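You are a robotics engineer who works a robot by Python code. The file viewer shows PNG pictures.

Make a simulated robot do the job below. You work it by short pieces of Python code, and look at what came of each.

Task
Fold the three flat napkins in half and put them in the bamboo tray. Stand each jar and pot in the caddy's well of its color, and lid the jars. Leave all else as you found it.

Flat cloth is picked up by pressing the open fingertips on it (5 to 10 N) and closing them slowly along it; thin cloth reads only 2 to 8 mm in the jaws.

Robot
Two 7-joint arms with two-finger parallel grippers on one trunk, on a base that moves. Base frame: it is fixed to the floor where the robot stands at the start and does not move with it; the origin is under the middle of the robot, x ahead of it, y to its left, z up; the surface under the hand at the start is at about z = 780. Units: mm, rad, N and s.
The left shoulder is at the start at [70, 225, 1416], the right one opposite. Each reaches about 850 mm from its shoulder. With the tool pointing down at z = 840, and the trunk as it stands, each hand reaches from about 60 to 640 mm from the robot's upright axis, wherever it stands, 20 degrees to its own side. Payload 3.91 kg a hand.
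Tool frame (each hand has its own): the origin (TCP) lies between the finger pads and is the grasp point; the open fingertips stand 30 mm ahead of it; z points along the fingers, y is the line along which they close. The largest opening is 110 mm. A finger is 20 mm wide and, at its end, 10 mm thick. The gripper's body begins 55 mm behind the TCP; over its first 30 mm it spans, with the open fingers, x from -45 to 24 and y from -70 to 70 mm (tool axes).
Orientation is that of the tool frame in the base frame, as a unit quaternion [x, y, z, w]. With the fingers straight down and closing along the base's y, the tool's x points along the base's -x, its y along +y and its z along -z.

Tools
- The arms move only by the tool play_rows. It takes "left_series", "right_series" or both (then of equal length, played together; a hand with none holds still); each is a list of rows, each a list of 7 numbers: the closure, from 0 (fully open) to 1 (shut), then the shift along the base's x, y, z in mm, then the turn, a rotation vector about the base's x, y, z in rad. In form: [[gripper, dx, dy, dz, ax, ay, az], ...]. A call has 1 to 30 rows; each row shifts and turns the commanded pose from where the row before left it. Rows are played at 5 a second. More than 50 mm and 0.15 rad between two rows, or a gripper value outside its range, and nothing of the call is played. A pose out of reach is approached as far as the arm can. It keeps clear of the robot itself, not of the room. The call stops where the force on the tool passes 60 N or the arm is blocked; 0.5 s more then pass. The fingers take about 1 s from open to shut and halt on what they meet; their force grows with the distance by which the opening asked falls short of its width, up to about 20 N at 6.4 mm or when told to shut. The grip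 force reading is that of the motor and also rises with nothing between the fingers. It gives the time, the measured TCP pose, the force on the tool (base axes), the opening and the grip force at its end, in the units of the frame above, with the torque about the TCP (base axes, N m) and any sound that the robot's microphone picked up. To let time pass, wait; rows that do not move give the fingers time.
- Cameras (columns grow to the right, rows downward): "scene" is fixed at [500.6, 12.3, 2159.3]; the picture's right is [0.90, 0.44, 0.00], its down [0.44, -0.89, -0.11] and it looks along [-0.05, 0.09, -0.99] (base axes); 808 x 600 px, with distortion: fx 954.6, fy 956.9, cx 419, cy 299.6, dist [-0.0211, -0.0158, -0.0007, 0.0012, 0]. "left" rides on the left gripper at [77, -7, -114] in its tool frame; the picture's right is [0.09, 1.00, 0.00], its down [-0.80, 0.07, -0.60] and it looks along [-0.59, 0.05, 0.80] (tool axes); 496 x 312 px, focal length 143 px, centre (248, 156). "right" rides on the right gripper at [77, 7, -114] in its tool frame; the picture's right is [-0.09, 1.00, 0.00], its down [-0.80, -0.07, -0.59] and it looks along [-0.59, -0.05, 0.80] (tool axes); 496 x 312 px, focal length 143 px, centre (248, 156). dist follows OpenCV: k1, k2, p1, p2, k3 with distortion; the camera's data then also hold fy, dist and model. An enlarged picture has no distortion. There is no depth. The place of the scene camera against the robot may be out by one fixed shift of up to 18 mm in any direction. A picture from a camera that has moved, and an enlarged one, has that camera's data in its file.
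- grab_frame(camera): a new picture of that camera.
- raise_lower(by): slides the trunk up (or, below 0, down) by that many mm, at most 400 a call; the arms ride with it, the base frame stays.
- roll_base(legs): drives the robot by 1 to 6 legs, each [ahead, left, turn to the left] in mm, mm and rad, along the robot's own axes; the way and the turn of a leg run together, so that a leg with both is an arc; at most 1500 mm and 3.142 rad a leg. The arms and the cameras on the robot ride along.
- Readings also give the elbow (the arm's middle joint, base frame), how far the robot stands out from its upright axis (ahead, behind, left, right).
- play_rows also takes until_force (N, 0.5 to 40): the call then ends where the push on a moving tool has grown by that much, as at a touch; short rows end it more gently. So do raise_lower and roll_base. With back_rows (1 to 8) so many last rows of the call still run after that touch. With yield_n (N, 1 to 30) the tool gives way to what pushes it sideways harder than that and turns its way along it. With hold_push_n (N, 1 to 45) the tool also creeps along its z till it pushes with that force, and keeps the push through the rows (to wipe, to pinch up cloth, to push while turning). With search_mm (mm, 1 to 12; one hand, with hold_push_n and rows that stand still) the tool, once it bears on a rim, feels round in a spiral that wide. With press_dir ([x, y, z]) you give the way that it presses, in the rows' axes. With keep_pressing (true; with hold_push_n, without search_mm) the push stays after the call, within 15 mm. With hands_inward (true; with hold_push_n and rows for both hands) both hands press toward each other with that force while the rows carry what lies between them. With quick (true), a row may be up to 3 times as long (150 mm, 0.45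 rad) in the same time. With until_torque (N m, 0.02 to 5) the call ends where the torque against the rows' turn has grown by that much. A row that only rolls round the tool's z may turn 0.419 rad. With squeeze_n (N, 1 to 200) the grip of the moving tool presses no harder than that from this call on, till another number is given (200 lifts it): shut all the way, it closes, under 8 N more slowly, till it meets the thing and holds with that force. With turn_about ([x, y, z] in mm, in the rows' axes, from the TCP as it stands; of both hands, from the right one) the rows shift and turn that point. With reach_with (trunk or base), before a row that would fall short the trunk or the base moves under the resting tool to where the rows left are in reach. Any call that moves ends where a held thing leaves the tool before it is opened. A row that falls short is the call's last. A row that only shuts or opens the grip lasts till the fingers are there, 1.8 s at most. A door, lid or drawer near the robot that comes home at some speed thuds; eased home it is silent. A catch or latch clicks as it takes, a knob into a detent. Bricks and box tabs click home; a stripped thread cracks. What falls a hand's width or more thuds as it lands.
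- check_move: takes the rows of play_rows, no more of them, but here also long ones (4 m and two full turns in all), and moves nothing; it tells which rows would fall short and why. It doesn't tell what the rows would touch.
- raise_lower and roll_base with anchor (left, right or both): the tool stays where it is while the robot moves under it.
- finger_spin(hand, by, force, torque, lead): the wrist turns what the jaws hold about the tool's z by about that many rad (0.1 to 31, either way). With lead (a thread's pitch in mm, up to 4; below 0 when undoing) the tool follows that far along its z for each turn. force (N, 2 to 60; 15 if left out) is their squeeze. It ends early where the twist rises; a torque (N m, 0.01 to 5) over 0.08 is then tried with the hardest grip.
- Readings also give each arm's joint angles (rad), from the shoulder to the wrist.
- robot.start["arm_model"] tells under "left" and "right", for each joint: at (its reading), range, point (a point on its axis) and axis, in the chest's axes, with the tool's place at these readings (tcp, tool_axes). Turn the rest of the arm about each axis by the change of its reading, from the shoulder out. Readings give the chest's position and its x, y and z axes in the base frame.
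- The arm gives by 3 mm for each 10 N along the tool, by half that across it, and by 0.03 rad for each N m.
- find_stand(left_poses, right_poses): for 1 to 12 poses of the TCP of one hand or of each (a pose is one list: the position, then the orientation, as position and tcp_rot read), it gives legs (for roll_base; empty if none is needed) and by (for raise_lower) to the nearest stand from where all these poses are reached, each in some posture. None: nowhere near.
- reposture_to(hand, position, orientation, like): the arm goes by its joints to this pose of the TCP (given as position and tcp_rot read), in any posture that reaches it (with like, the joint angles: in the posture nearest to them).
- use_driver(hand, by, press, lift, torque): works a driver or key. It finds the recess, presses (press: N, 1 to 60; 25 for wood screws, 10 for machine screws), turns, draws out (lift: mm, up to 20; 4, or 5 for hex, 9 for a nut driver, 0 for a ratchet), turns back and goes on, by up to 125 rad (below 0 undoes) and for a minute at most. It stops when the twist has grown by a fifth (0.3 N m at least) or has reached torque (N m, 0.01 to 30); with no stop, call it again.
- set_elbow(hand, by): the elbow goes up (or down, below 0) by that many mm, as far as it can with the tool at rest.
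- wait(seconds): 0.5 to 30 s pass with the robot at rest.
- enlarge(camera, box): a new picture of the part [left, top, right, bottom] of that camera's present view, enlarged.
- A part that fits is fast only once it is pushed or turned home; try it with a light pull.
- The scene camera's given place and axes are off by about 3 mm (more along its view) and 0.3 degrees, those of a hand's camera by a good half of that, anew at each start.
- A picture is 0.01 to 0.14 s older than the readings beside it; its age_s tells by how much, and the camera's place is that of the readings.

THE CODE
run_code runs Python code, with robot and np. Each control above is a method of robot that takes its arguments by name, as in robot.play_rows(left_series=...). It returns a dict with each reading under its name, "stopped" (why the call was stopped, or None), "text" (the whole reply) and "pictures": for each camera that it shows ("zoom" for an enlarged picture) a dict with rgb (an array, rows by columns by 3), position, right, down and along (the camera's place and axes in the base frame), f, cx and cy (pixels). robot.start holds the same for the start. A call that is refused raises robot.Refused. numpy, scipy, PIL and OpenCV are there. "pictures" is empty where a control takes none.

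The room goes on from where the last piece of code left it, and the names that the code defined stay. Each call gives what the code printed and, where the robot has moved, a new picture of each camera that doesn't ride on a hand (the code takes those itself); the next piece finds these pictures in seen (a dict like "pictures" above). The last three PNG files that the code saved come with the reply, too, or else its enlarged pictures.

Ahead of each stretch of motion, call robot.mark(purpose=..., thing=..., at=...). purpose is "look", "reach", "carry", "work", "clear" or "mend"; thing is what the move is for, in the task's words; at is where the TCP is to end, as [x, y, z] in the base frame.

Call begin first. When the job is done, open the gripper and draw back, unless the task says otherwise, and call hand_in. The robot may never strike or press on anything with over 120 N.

Request:
begin()

```text
The code runs in /workdir/runs/start0.
time: 0.0
left_position: [408.5, 458.6, 1006.1]
left_tcp_rot: [0.0, 1.0, -0.001, -0.001]
left_force: [0.0, 0.0, 0.0]
left_wrist_torque: [0.0, 0.0, 0.0]
left_gripper_width: 109.9
left_grasp_force: 0.1
left_joint angles: [0.089, 0.082, 0.576, 1.724, 0.08, -1.841, -0.658]
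left_elbow: [113.0, 261.0, 1121.0]
right_position: [468.8, -19.6, 1021.6]
right_tcp_rot: [0.0, 1.0, -0.001, -0.001]
right_force: [0.0, 0.0, 0.0]
right_wrist_torque: [0.0, 0.0, 0.0]
right_gripper_width: 109.9
right_grasp_force: 0.0
right_joint angles: [0.222, -0.12, -0.45, 1.607, -0.042, -1.857, 0.504]
right_elbow: [153.0, -180.0, 1130.0]
trunk travel left (down, up): [-911.0, 29.0]
robot x, y, heading: [1.3, -1.7, -0.001]
stands out: [520.0, 260.0, 530.0, 280.0]
chest position: [4.5, 2.0, 1415.8]
chest axes: [[1.0, 0.0, -0.0032], [0.0, 1.0, -0.0014], [0.0032, 0.0014, 1.0]]
at 0 s; pictures: scene
```

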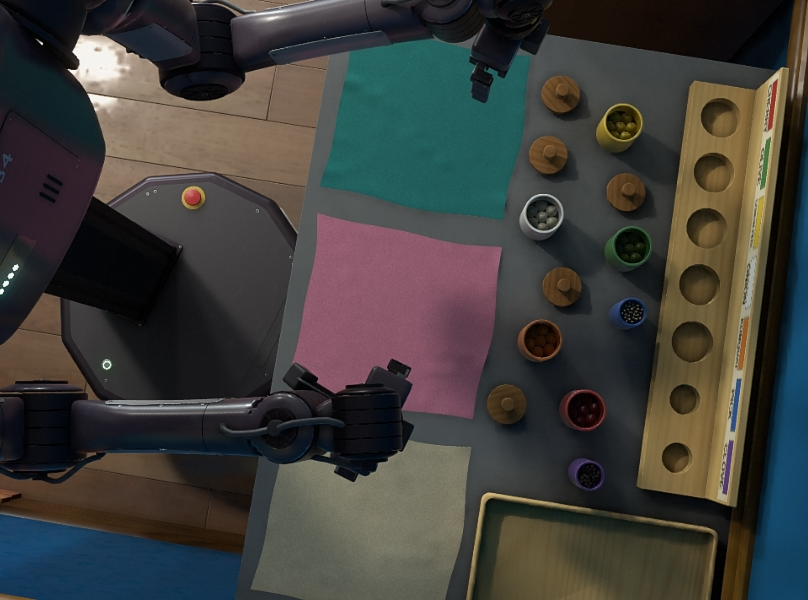

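```python
import numpy as np, cv2
from PIL import Image
print(robot.start.keys())
for k,v in robot.start.items():
    if k not in('pictures','text','arm_model'): print(k,v)
print(robot.start['arm_model'])
p=robot.start['pictures']['scene']
print({k:v for k,v in p.items() if k!='rgb'})
r=robot.enlarge(camera='scene',box=[620,50,808,300])
print(r['text'])
z=r['pictures']['zoom'];print({k:v for k,v in z.items() if k!='rgb'}, z['rgb'].shape)
Image.fromarray(z['rgb']).save('a.png')
r=robot.enlarge(camera='scene',box=[620,280,808,530])
Image.fromarray(r['pictures']['zoom']['rgb']).save('b.png')
L=robot.grab_frame(camera='left')['pictures']['left']
R=robot.grab_frame(camera='right')['pictures']['right']
im=np.vstack([L['rgb'],R['rgb']])
Image.fromarray(cv2.resize(im,None,fx=2,fy=2,interpolation=cv2.INTER_CUBIC)).save('c.png')
print({k:v for k,v in L.items() if k!='rgb'})
```

```text
dict_keys(['stopped', 'text', 'time', 'left_position', 'left_tcp_rot', 'left_force', 'left_wrist_torque', 'left_gripper_width', 'left_grasp_force', 'left_joint angles', 'left_elbow', 'right_position', 'right_tcp_rot', 'right_force', 'right_wrist_torque', 'right_gripper_width', 'right_grasp_force', 'right_joint angles', 'right_elbow', 'trunk travel left (down, up)', 'robot x, y, heading', 'stands out', 'chest position', 'chest axes', 'pictures', 'arm_model'])
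stopped None
time 0.0
left_position [408.5, 458.6, 1006.1]
left_tcp_rot [0.0, 1.0, -0.001, -0.001]
left_force [0.0, 0.0, 0.0]
left_wrist_torque [0.0, 0.0, 0.0]
left_gripper_width 109.9
left_grasp_force 0.1
left_joint angles [0.089, 0.082, 0.576, 1.724, 0.08, -1.841, -0.658]
left_elbow [113.0, 261.0, 1121.0]
right_position [468.8, -19.6, 1021.6]
right_tcp_rot [0.0, 1.0, -0.001, -0.001]
right_force [0.0, 0.0, 0.0]
right_wrist_torque [0.0, 0.0, 0.0]
right_gripper_width 109.9
right_grasp_force 0.0
right_joint angles [0.222, -0.12, -0.45, 1.607, -0.042, -1.857, 0.504]
right_elbow [153.0, -180.0, 1130.0]
trunk travel left (down, up) [-911.0, 29.0]
robot x, y, heading [1.3, -1.7, -0.001]
stands out [520.0, 260.0, 530.0, 280.0]
chest position [4.5, 2.0, 1415.8]
chest axes [[1.0, 0.0, -0.0032], [0.0, 1.0, -0.0014], [0.0032, 0.0014, 1.0]]
{'left': {'at': [0.08831, 0.08238, 0.57526, 1.72439, 0.08116, -1.8422, -0.65799], 'range': [[-1.15192, 2.96706], [-0.40143, 2.56563], [-2.56563, 2.56563], [0.03491, 2.51327], [-1.46608, 1.46608], [-2.00713, 2.00713], [-3.00197, 3.00197]], 'point': [[65.5, 153.0, 0.6], [65.5, 223.0, 0.7], [73.7, 230.5, -88.6], [109.5, 258.9, -294.5], [344.0, 411.3, -236.2], [401.1, 455.4, -215.7], [401.4, 455.5, -270.7]], 'axis': [[0.0, -1.0, -0.0014], [0.9958, -0.0001, 0.0914], [-0.0911, -0.0837, 0.9923], [0.5481, -0.8362, -0.0202], [-0.2172, -0.1656, 0.962], [0.6117, -0.7911, 0.0019], [-0.0054, -0.0017, 1.0]], 'slides': [False, False, False, False, False, False, False], 'tcp': [402.1, 455.8, -405.7], 'tool_axes': [[-1.0, -0.0003, -0.0054], [-0.0003, 1.0, 0.0017], [0.0054, 0.0017, -1.0]]}, 'right': {'at': [0.22078, -0.12078, -0.44995, 1.60727, -0.04154, -1.85686, 0.50475], 'range': [[-1.15192, 2.96706], [-0.40143, 2.56563], [-2.56563, 2.56563], [0.03491, 2.51327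], [-1.46608, 1.46608], [-2.00713, 2.00713], [-3.00197, 3.00197]], 'point': [[65.5, -157.0, 0.2], [65.5, -227.0, 0.1], [85.4, -216.0, -87.0], [149.0, -181.8, -285.2], [398.5, -57.5, -222.6], [461.4, -22.7, -201.1], [461.6, -22.7, -256.1]], 'axis': [[0.0, -1.0, -0.0014], [-0.975, 0.0003, -0.2221], [0.2205, 0.1219, -0.9678], [0.4481, -0.8939, -0.0105], [0.252, 0.1375, -0.9579], [0.4834, -0.8754, 0.0015], [0.0052, 0.0012, -1.0]], 'slides': [False, False, False, False, False, False, False], 'tcp': [462.3, -22.5, -391.1], 'tool_axes': [[-1.0, 0.0002, -0.0052], [0.0002, 1.0, 0.0012], [0.0052, 0.0012, -1.0]]}}
{'position': array([ 500.6,   12.3, 2159.3]), 'right': array([0.8979, 0.4403, 0.    ]), 'down': array([ 0.4378, -0.8929, -0.1054]), 'along': array([-0.0464,  0.0947, -0.9944]), 'f': 954.6, 'cx': 419.0, 'cy': 299.6, 'fy': 956.9, 'dist': array([-0.0211, -0.0158, -0.0007,  0.0012,  0.    ]), 'model': 'radial', 'age_s': 0.063}
2.41 times; it has an f, cx and cy of its own
{'position': array([ 500.6,   12.3, 2159.3]), 'right': array([0.8979, 0.4403, 0.    ]), 'down': array([ 0.4378, -0.8929, -0.1054]), 'along': array([-0.0464,  0.0947, -0.9944]), 'f': 2297.1, 'cx': -215.4, 'cy': 601.5, 'age_s': 0.063} (603, 808, 3)
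{'position': array([ 331.5,  451.9, 1121. ]), 'right': array([-8.99e-02,  9.96e-01, -4.00e-04]), 'down': array([0.8019, 0.0725, 0.593 ]), 'along': array([ 0.5906,  0.053 , -0.8052]), 'f': 143.3, 'cx': 248.0, 'cy': 156.0, 'age_s': 0.025}
at 0 s; pictures: a.png, b.png, c.png
```

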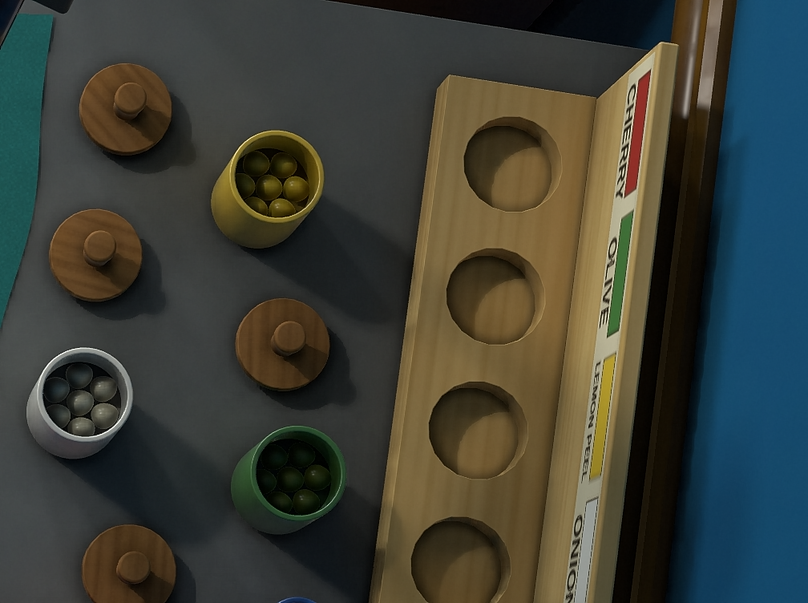

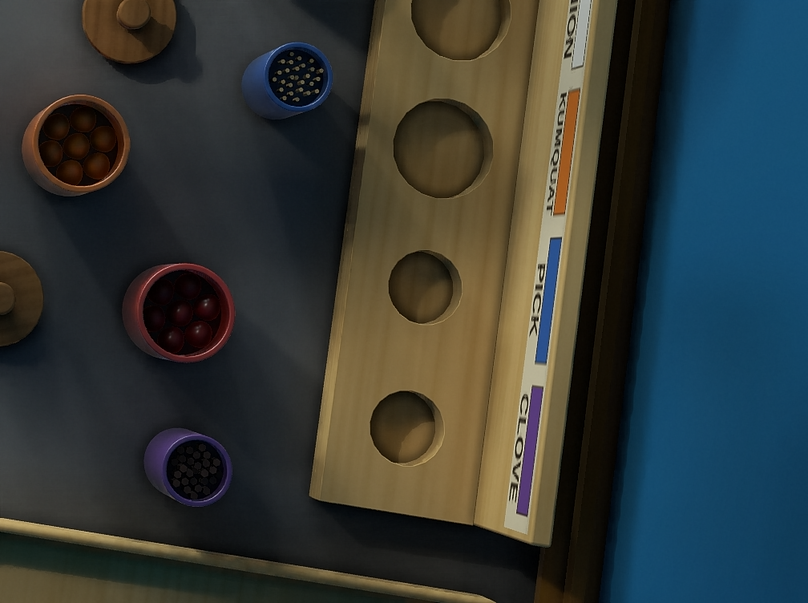

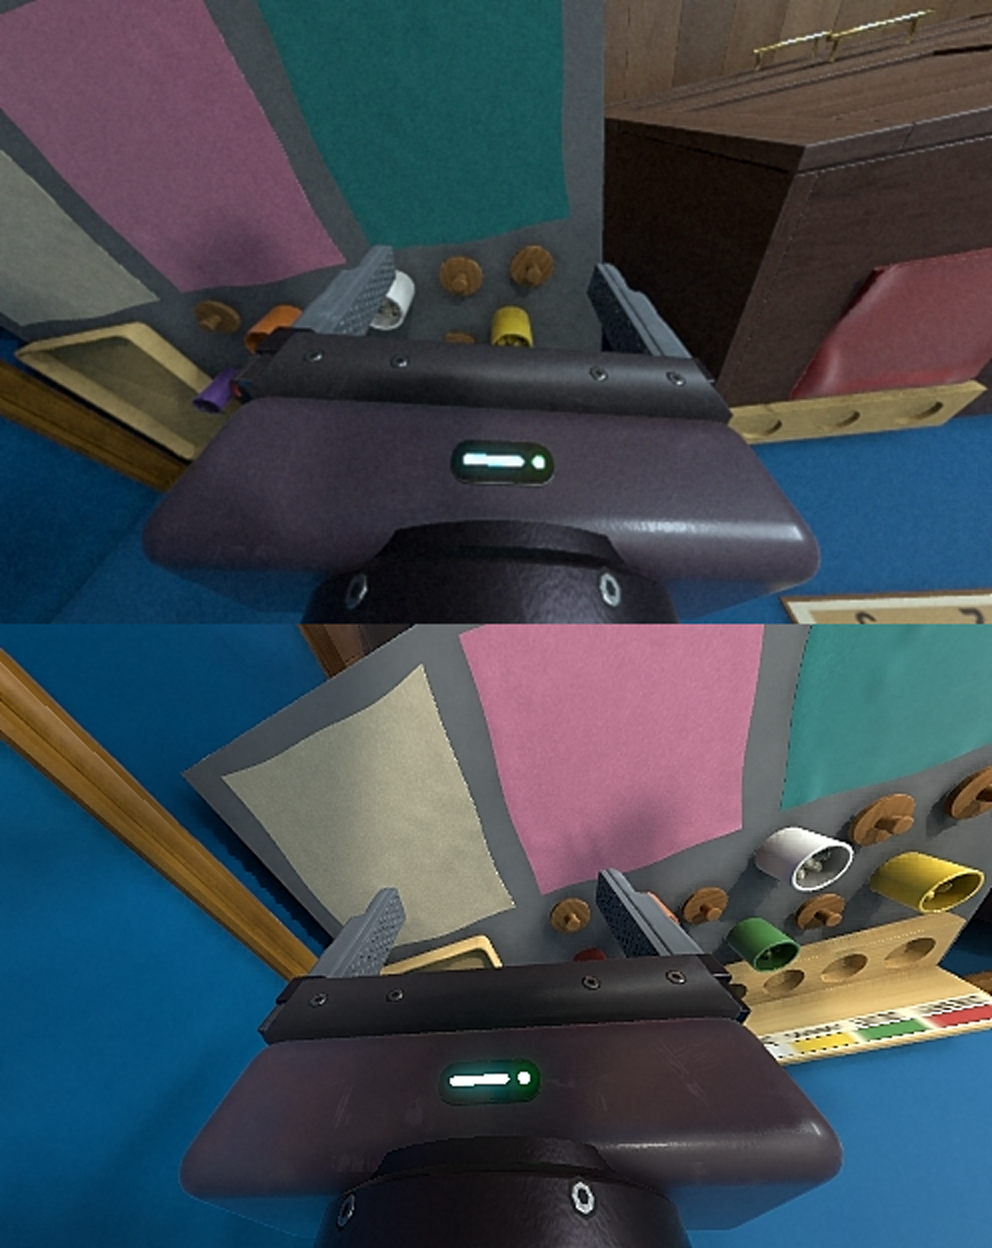

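```python
from scipy.spatial.transform import Rotation as Rot
from scipy.optimize import least_squares
def camK(p):
    return np.array([[p['f'],0,p['cx']],[0,p.get('fy',p['f']),p['cy']],[0,0,1.]])
def camR(p):
    return np.array([p['right'],p['down'],p['along']],float)
def proj(p,X):
    X=np.atleast_2d(np.array(X,float))
    c=(X-np.array(p['position']))@camR(p).T
    x=c[:,0]/c[:,2];y=c[:,1]/c[:,2]
    if 'dist' in p and p['dist'] is not None:
        k1,k2,p1,p2,k3=p['dist'];r2=x*x+y*y
        k=1+k1*r2+k2*r2**2+k3*r2**3
        x,y=x*k+2*p1*x*y+p2*(r2+2*x*x), y*k+p1*(r2+2*y*y)+2*p2*x*y
    return np.stack([p['f']*x+p['cx'],p.get('fy',p['f'])*y+p['cy']],1)
def ray(p,uv):
    uv=np.array(uv,float).reshape(-1,1,2)
    d=np.array(p['dist']) if 'dist' in p else np.zeros(5)
    n=cv2.undistortPoints(uv,camK(p),d).reshape(-1,2)
    v=np.c_[n,np.ones(len(n))]@camR(p)
    return v/np.linalg.norm(v,axis=1,keepdims=True)
def hit(p,uv,z):
    v=ray(p,uv);o=np.array(p['position'])
    t=(z-o[2])/v[:,2]
    return o+v*t[:,None]
def ortho(p,x0,x1,y0,y1,z,s=1.0,grid=50):
    # image: up = +x, left = +y
    H=int((x1-x0)*s);W=int((y1-y0)*s)
    yy,xx=np.meshgrid(y1-(np.arange(W)+.5)/s,x1-(np.arange(H)+.5)/s)
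    X=np.stack([xx.ravel(),yy.ravel(),np.full(xx.size,z)],1)
    uv=proj(p,X).astype(np.float32)
    behind=((X-np.array(p['position']))@np.array(p['along']))<=0
    uv[behind]=-10
    im=cv2.remap(p['rgb'],uv[:,0].reshape(H,W),uv[:,1].reshape(H,W),cv2.INTER_CUBIC)
    im=np.ascontiguousarray(im)
    if grid:
        ov=im.copy()
        for x in range(int(np.ceil(x0/grid))*grid,int(x1)+1,grid):
            r=int((x1-x)*s);cv2.line(ov,(0,r),(W,r),(255,255,255),1);cv2.putText(im,str(x),(2,r-2),0,.4,(255,255,0),1);cv2.putText(ov,str(x),(2,r-2),0,.4,(255,255,0),1)
        for y in range(int(np.ceil(y0/grid))*grid,int(y1)+1,grid):
            c=int((y1-y)*s);cv2.line(ov,(c,0),(c,H),(255,255,255),1);cv2.putText(im,str(y),(c+2,12),0,.4,(255,255,0),1);cv2.putText(ov,str(y),(c+2,12),0,.4,(255,255,0),1)
        im=cv2.addWeighted(im,.8,ov,.2,0)
    return im
def save(im,n): Image.fromarray(im).save(n)
def gam(im,g=0.7): return (255*(im/255.)**g).astype(np.uint8)
S0=robot.grab_frame(camera='scene')['pictures']['scene']
L0,R0=L,R
save(gam(ortho(S0,150,1100,-450,650,780,1.0)),'a.png')
save(gam(ortho(R0,150,1100,-650,650,780,.9)),'b.png')
save(gam(ortho(L0,150,1100,-450,850,780,.9)),'c.png')
```

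```text
at 0 s; pictures: a.png, b.png, c.png
```

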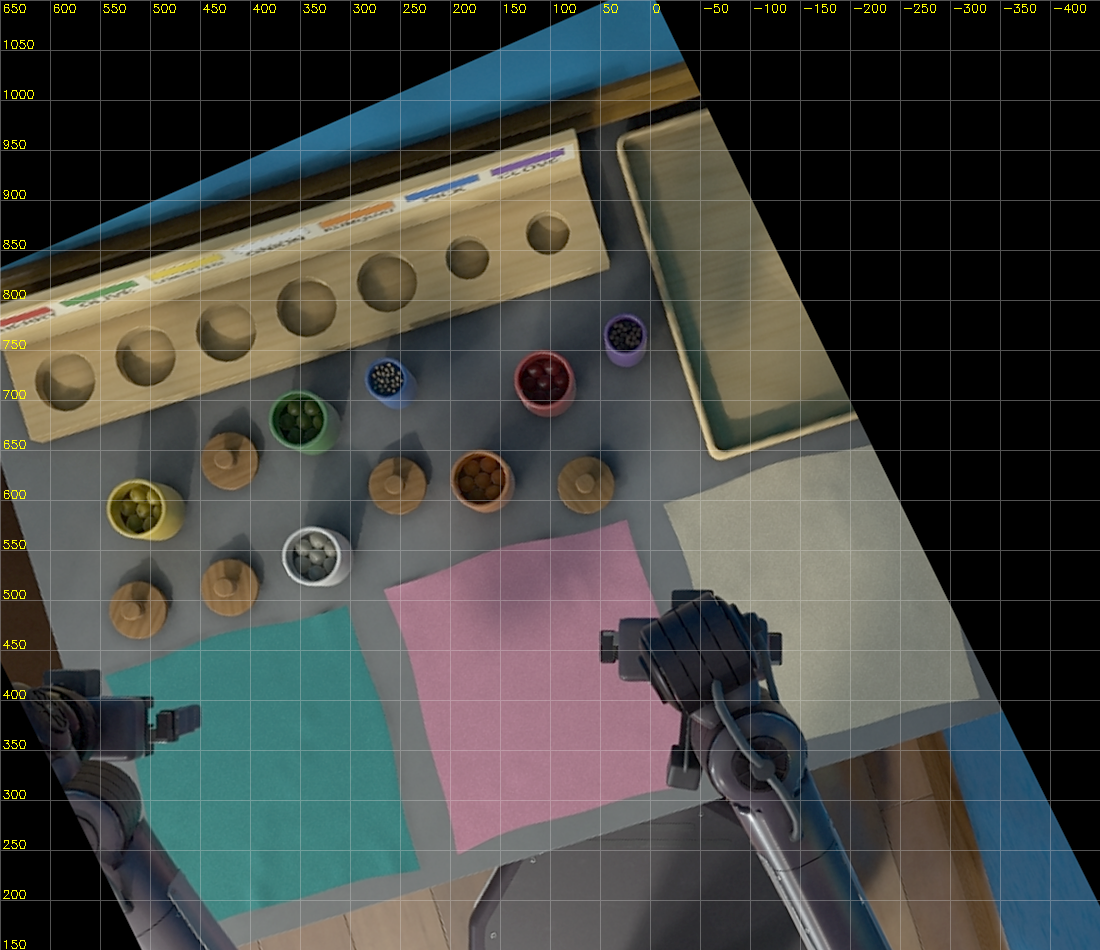

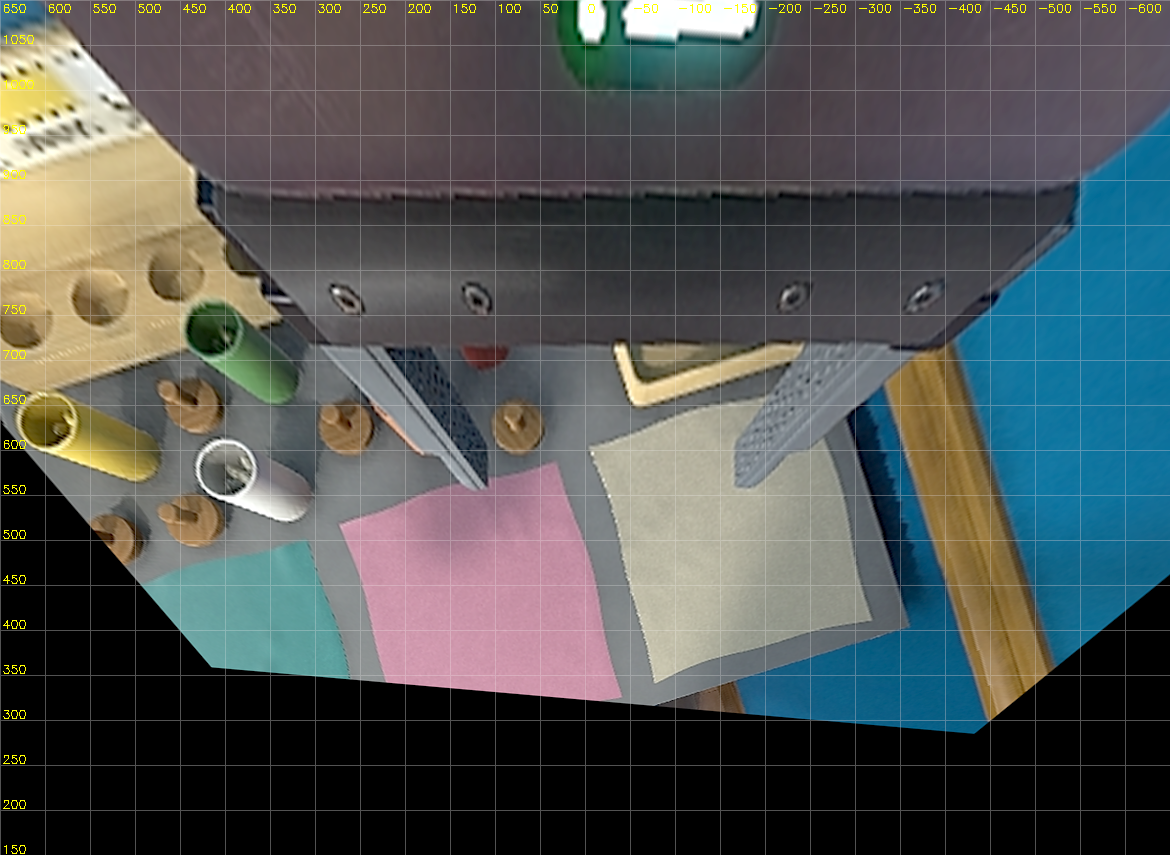

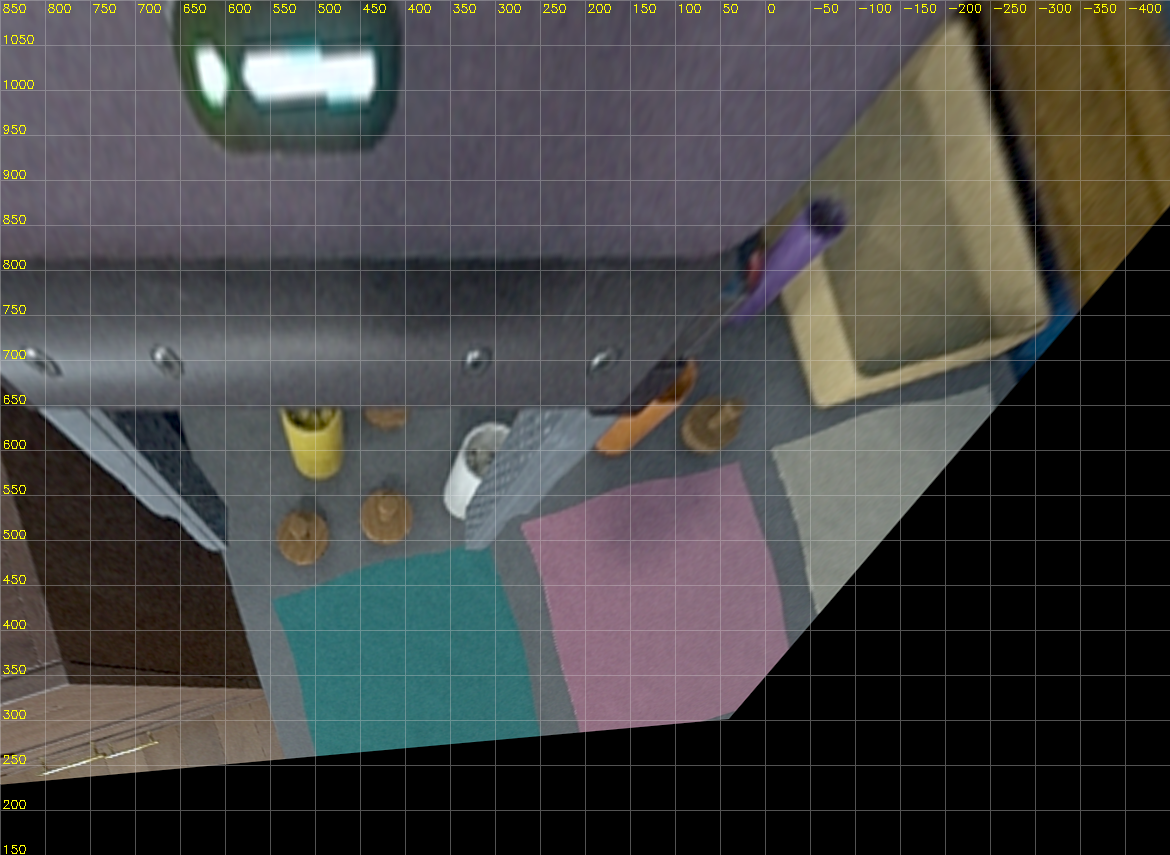

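```python
def zoom(cam,box,n=None,g=0.8):
    z=robot.enlarge(camera=cam,box=list(box))['pictures']['zoom']
    if n: save(gam(z['rgb'],g),n)
    return z
ZL1=zoom('left',[0,130,140,260],'a.png',.6)
ZS1=zoom('scene',[440,440,780,600],'b.png',.6)
ZR1=zoom('right',[60,0,290,200],'c.png')
print(ZL1['rgb'].shape,ZS1['rgb'].shape,ZR1['rgb'].shape)
```

```text
(312, 496, 3) (603, 808, 3) (312, 496, 3)
at 0 s; pictures: a.png, b.png, c.png
```

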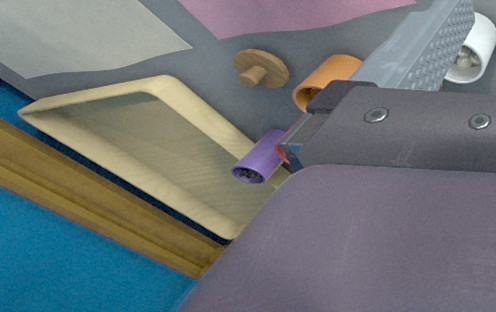

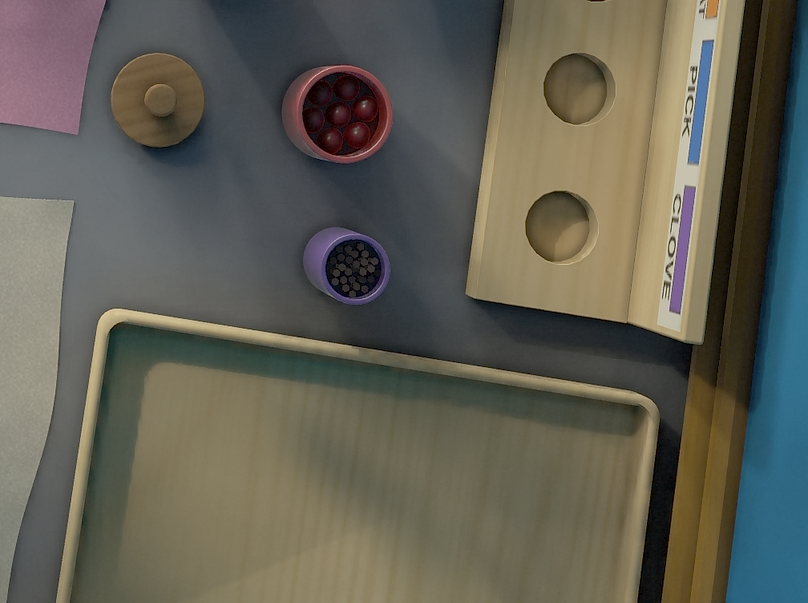

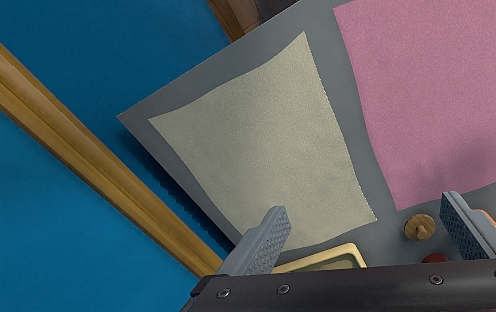

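```python
import time
SZ={'scene':(808,600),'left':(496,312),'right':(496,312)}
def hires(cam,k=4,box=None):
    W,H=SZ[cam]
    if box is None: box=[0,0,W,H]
    tw,th=W/k,H/k
    nx=max(1,int(np.ceil((box[2]-box[0]-4)/(tw-6))));ny=max(1,int(np.ceil((box[3]-box[1]-4)/(th-6))))
    tiles=[]
    for a in np.linspace(box[0],max(box[0],box[2]-tw),nx):
        for b in np.linspace(box[1],max(box[1],box[3]-th),ny):
            a_=min(a,W-tw);b_=min(b,H-th)
            tiles.append(robot.enlarge(camera=cam,box=[int(a_),int(b_),int(a_+tw),int(b_+th)])['pictures']['zoom'])
    f=tiles[0]['f']
    ex=[]
    for t in tiles:
        h,w=t['rgb'].shape[:2];s=f/t['f']
        ex.append([(0-t['cx'])*s,(0-t['cy'])*s,(w-t['cx'])*s,(h-t['cy'])*s])
    ex=np.array(ex);cx=-ex[:,0].min();cy=-ex[:,1].min()
    Wo=int(ex[:,2].max()+cx);Ho=int(ex[:,3].max()+cy)
    out=np.zeros((Ho,Wo,3),np.uint8)
    for t in tiles:
        s=f/t['f'];M=np.array([[s,0,cx-t['cx']*s],[0,s,cy-t['cy']*s]])
        im=cv2.warpAffine(t['rgb'],M,(Wo,Ho),flags=cv2.INTER_LINEAR,borderMode=cv2.BORDER_REPLICATE)
        m=cv2.warpAffine(np.ones(t['rgb'].shape[:2],np.uint8),M,(Wo,Ho),flags=cv2.INTER_NEAREST)
        out[m>0]=im[m>0]
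    p={k_:tiles[0][k_] for k_ in('position','right','down','along')}
    p.update(f=f,cx=cx,cy=cy,rgb=out)
    return p
t0=time.time()
HS=hires('scene',3,[230,0,808,600]);HL=hires('left',5,[0,0,330,240]);HR=hires('right',5,[70,0,496,240])
print(time.time()-t0,HS['rgb'].shape,HL['rgb'].shape,HR['rgb'].shape)
save(gam(HL['rgb']),'a.png');save(gam(HR['rgb']),'b.png');save(gam(HS['rgb']),'c.png')
```

```text
56.365585803985596 (1808, 1740, 3) (1202, 1653, 3) (1202, 2137, 3)
at 0 s; pictures: a.png, c.png
```

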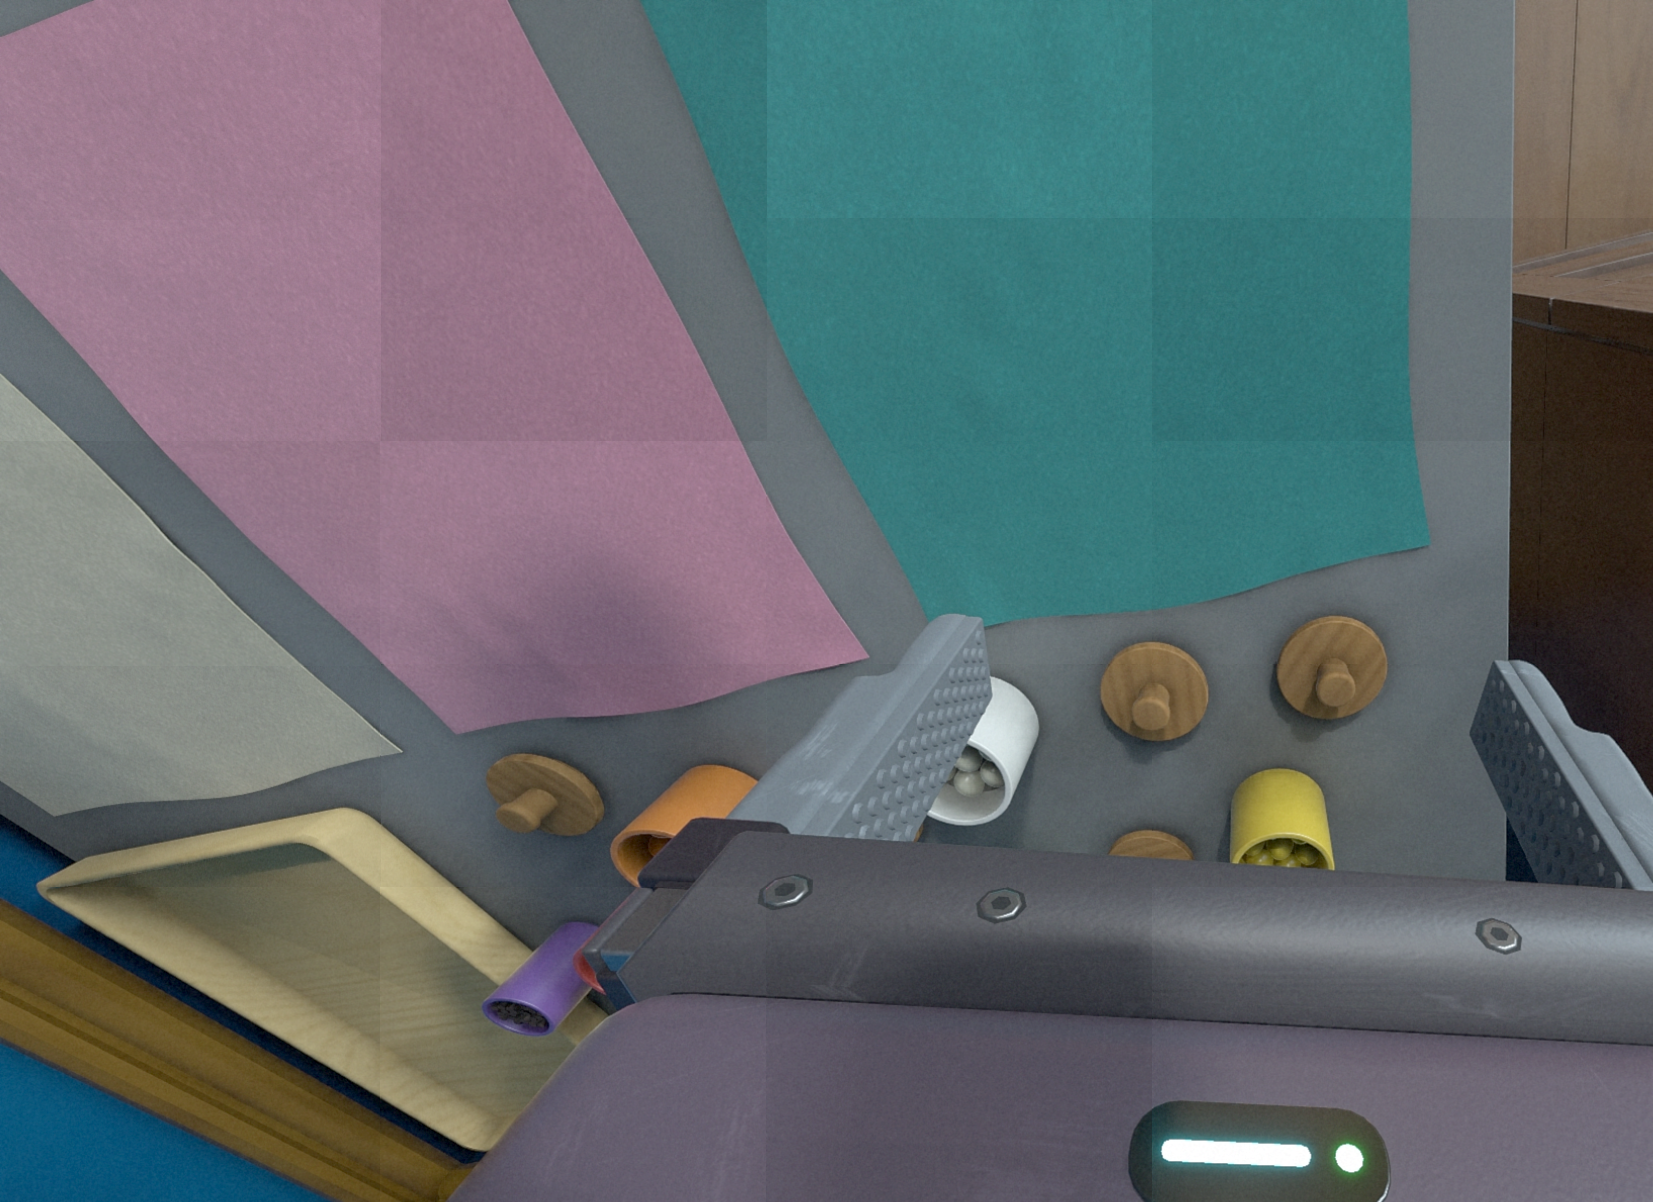

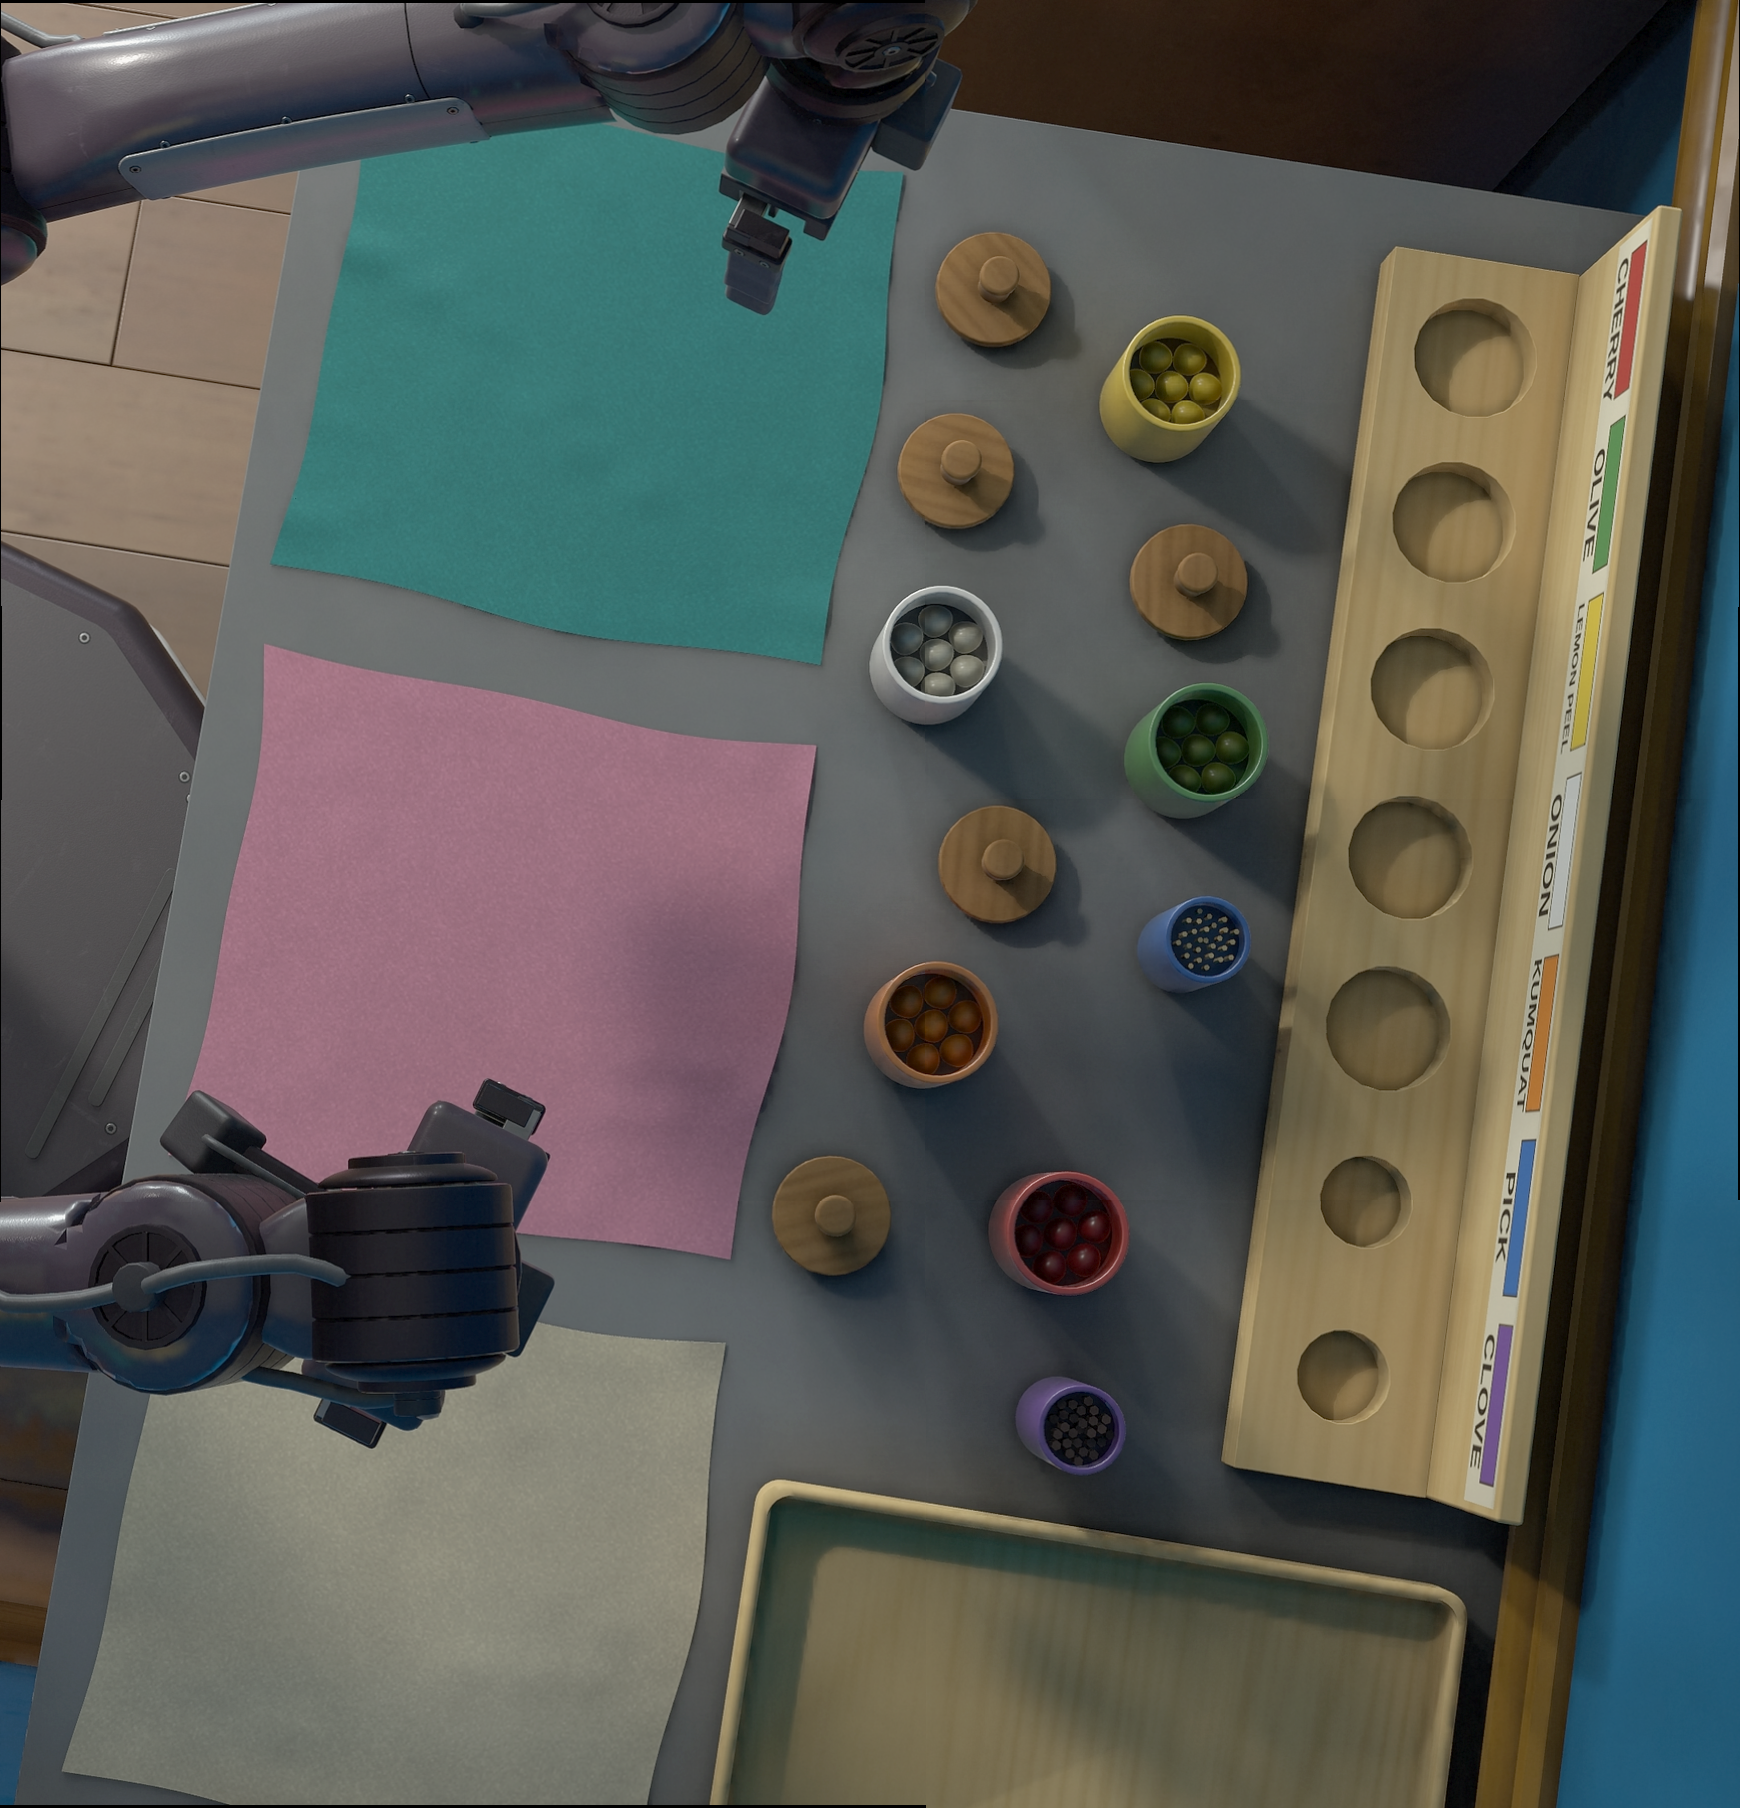

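```python
save(gam(HR['rgb'][:1100,:1100]),'a.png');save(gam(HR['rgb'][:1202,1000:]),'b.png')
```

```text
at 0 s; pictures: a.png, b.png
```

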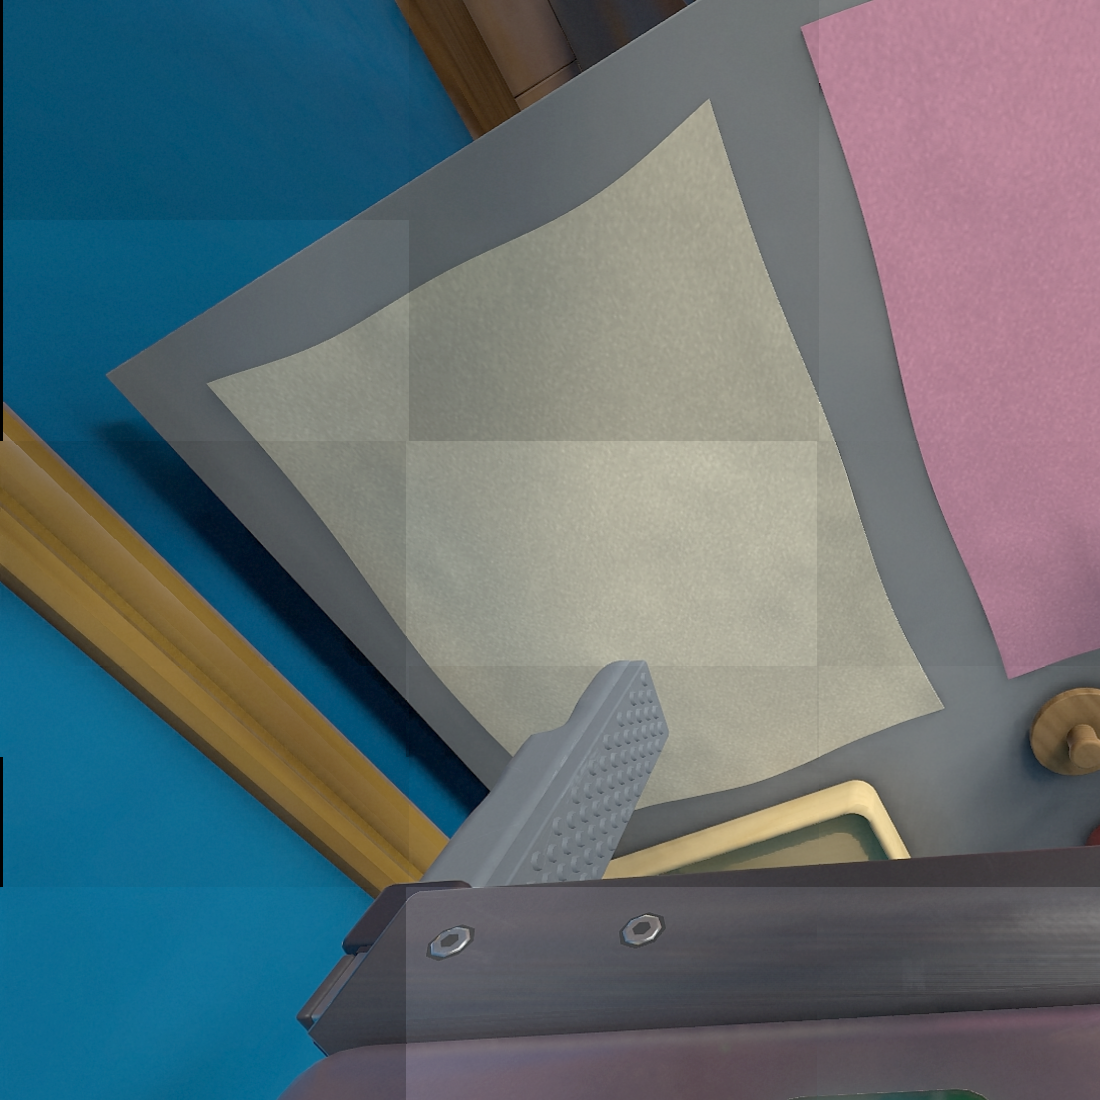

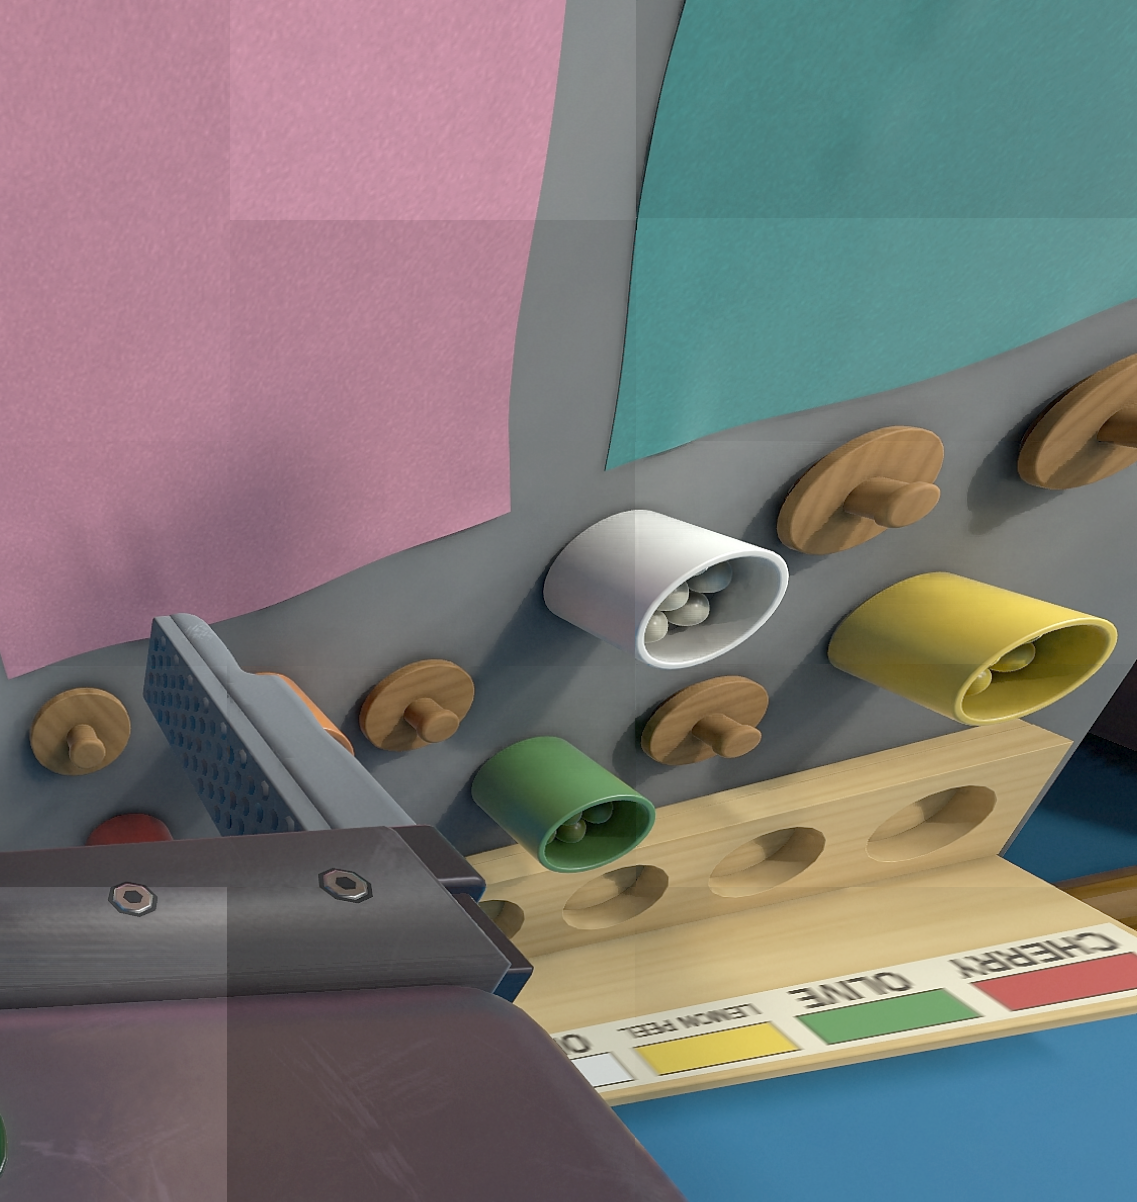

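```python
obs={
'pinkFL':dict(S=(816,745),L=(869,657),R=(1511,511)),
'pinkFR':dict(S=(730,1259),L=(458,734),R=(1009,678)),
'beigeFL':dict(S=(725,1343),L=(403,751),R=(944,708)),
'beigeNR':dict(S=(63,1772),R=(207,383)),
'tealFR':dict(S=(821,665),R=(1606,470)),
'tealFL':dict(S=(904,173),L=(1429,545)),
'lidA':dict(S=(999,274),L=(1336,691)),
'lidB':dict(S=(961,460),L=(1151,714),R=(1913,505)),
'lidC':dict(S=(1197,572),R=(1741,741)),
'lidD':dict(S=(1003,859),R=(1440,727)),
'lidE':dict(S=(834,1215),L=(514,818),R=(1089,752)),
'cadFLt':dict(S=(1395,247),R=(2074,742)),
'cadFLb':dict(S=(1380,266),R=(2020,718)),
'cadBLt':dict(S=(1580,274),R=(2000,855)),
'white':dict(S=(944,644),R=(1712,608)),
'yellow':dict(S=(1183,373),R=(2035,668)),
'green':dict(S=(1210,740),R=(1597,833)),
'purple':dict(S=(1083,1431),L=(518,1013)),
}
cams={'S':HS,'L':HL,'R':HR}
def adj(p,x):
    q=dict(p);Rm=Rot.from_rotvec(x[3:6]).as_matrix()
    q['position']=np.array(p['position'])+x[:3]
    for k in('right','down','along'): q[k]=Rm@np.array(p[k])
    return q
def tri(ps,uvs):
    A=np.zeros((3,3));b=np.zeros(3)
    for p,uv in zip(ps,uvs):
        v=ray(p,[uv])[0];M=np.eye(3)-np.outer(v,v);A+=M;b+=M@np.array(p['position'])
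    return np.linalg.solve(A,b)
names=list(obs)
X0=np.array([tri([cams[c] for c in obs[n]],list(obs[n].values())) for n in names])
def res(x):
    cs={c:adj(cams[c],x[6*i:6*i+6]) for i,c in enumerate('SLR')}
    X=x[18:-1].reshape(-1,3);r=[]
    for n,P in zip(names,X):
        w=1.2 if n[:4] in('pink','beig','teal') else (2 if n[:3] in('lid','cad') else 5)
        for c,uv in obs[n].items(): r+=list((proj(cs[c],P)[0]-uv)/w)
        if n[:4] in('pink','beig','teal'): r.append((P[2]-x[-1])/0.7)
    r+=list(x[:3]/10)+list(x[3:6]/.004)
    for i in(6,12): r+=list(x[i:i+3]/1.5)+list(x[i+3:i+6]/.0025)
    return np.array(r)
s=least_squares(res,np.r_[np.zeros(18),X0.ravel(),781])
print(s.cost,np.round(s.x[:18].reshape(3,6),4),s.x[-1])
CS=s.x[:6].copy();CL=s.x[6:12].copy();CR=s.x[12:18].copy()
PT=dict(zip(names,s.x[18:-1].reshape(-1,3)))
for n in names: print(n,PT[n].round(1))
HSa,HLa,HRa=adj(HS,CS),adj(HL,CL),adj(HR,CR)
zt=s.x[-1]-1.5
e=hit(HSa,[(299,172),(15,1800)],zt);print(e,np.degrees(np.arctan2(*(e[1]-e[0])[[0,1]]*[1,-1])))
e=hit(HSa,[(1395,247),(1238,1467)],PT['cadFLt'][2]);print(e,np.degrees(np.arctan2(*(e[1]-e[0])[[0,1]]*[1,-1])))
```

```text
4.791947178027527 [[ 4.4344e+00  8.6796e+00 -9.6002e+00  5.0000e-04 -2.0000e-03 -8.0000e-04]
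 [-5.3340e-01  3.7040e-01  3.3750e-01 -1.0000e-04  3.0000e-04  1.6000e-03]
 [ 4.3360e-01 -5.6570e-01 -1.2150e-01  1.0000e-04  2.0000e-04 -1.9000e-03]] 780.7475774208737
pinkFL [518.1 273.2 780.7]
pinkFR [587.9  32.7 780.6]
beigeFL [602.9  -4.3 781.1]
beigeNR [ 411.3 -318.   780.7]
tealFR [503.  309.8 780.6]
tealFL [433.6 550.5 780.9]
lidA [497.8 513.  813.4]
lidB [520.4 423.1 811. ]
lidC [644.5 423.1 810.9]
lidD [620.2 257.3 811.7]
lidE [620.1  71.9 812. ]
cadFLt [664.6 612.2 805.7]
cadFLb [664.  610.6 782.8]
cadBLt [750.4 639.2 806.1]
white [549.5 332.4 837.6]
yellow [594.6 499.5 837.2]
green [680.5 345.6 837.4]
purple [759.6  31.9 843.1]
[[ 164.1236404   419.98710387  779.24757742]
 [ 397.03748638 -339.56490211  779.24757742]] 17.0479666739494
[[664.39730522 612.51715073 805.69808164]
 [839.15033529  49.63493337 805.69808164]] 17.24753563777825
at 0 s; pictures: none, as the robot has not moved
```

```python
TH=np.radians(17.1);Dv=np.array([np.cos(TH),np.sin(TH),0]);Tv=np.array([-np.sin(TH),np.cos(TH),0]);Zv=np.array([0,0,1.])
def W(d,t,z): return d*Dv+t*Tv+z*Zv
def DT(P):
    P=np.array(P,float);return np.stack([P@Dv,P@Tv,P@Zv],-1)
def tcam(p):
    q=dict(p)
    for k in('position','right','down','along'): q[k]=DT(p[k])
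    return q
def tortho(p,d0,d1,t0,t1,z,s=1.,grid=50): return ortho(tcam(p),d0,d1,t0,t1,z,s,grid)
for n in names: print(n,DT(PT[n]).round(1))
a=gam(tortho(HSa,550,1000,-520,-150,806,1.5,25));b=gam(tortho(HLa,550,1000,-520,-150,806,1.5,25));c=gam(tortho(HRa,550,1000,-520,-150,806,1.5,25))
save(np.hstack([a,b,c]),'a.png')
save(gam(tortho(HSa,250,1000,-500,480,780,1.4,50)),'b.png')
print('table NR',DT(hit(HRa,[(106,375),(488,790)],779.3)))
```

```text
pinkFL [575.5 108.8 780.7]
pinkFR [ 571.5 -141.6  780.6]
beigeFL [ 575.  -181.4  781.1]
beigeNR [ 299.6 -424.9  780.7]
tealFR [571.8 148.2 780.6]
tealFL [576.3 398.6 780.9]
lidA [626.7 344.  813.4]
lidB [621.8 251.4 811. ]
lidC [740.4 214.8 810.9]
lidD [668.5  63.6 811.7]
lidE [ 613.8 -113.6  812. ]
cadFLt [815.3 389.7 805.7]
cadFLb [814.2 388.4 782.8]
cadBLt [905.2 390.3 806.1]
white [623.  156.2 837.6]
yellow [715.2 302.6 837.2]
green [752.  130.3 837.4]
purple [ 735.5 -192.8  843.1]
table NR [[ 280.42365586 -464.07515367  779.3       ]
 [ 525.0521491  -465.77646816  779.3       ]]
at 0 s; pictures: a.png, b.png
```

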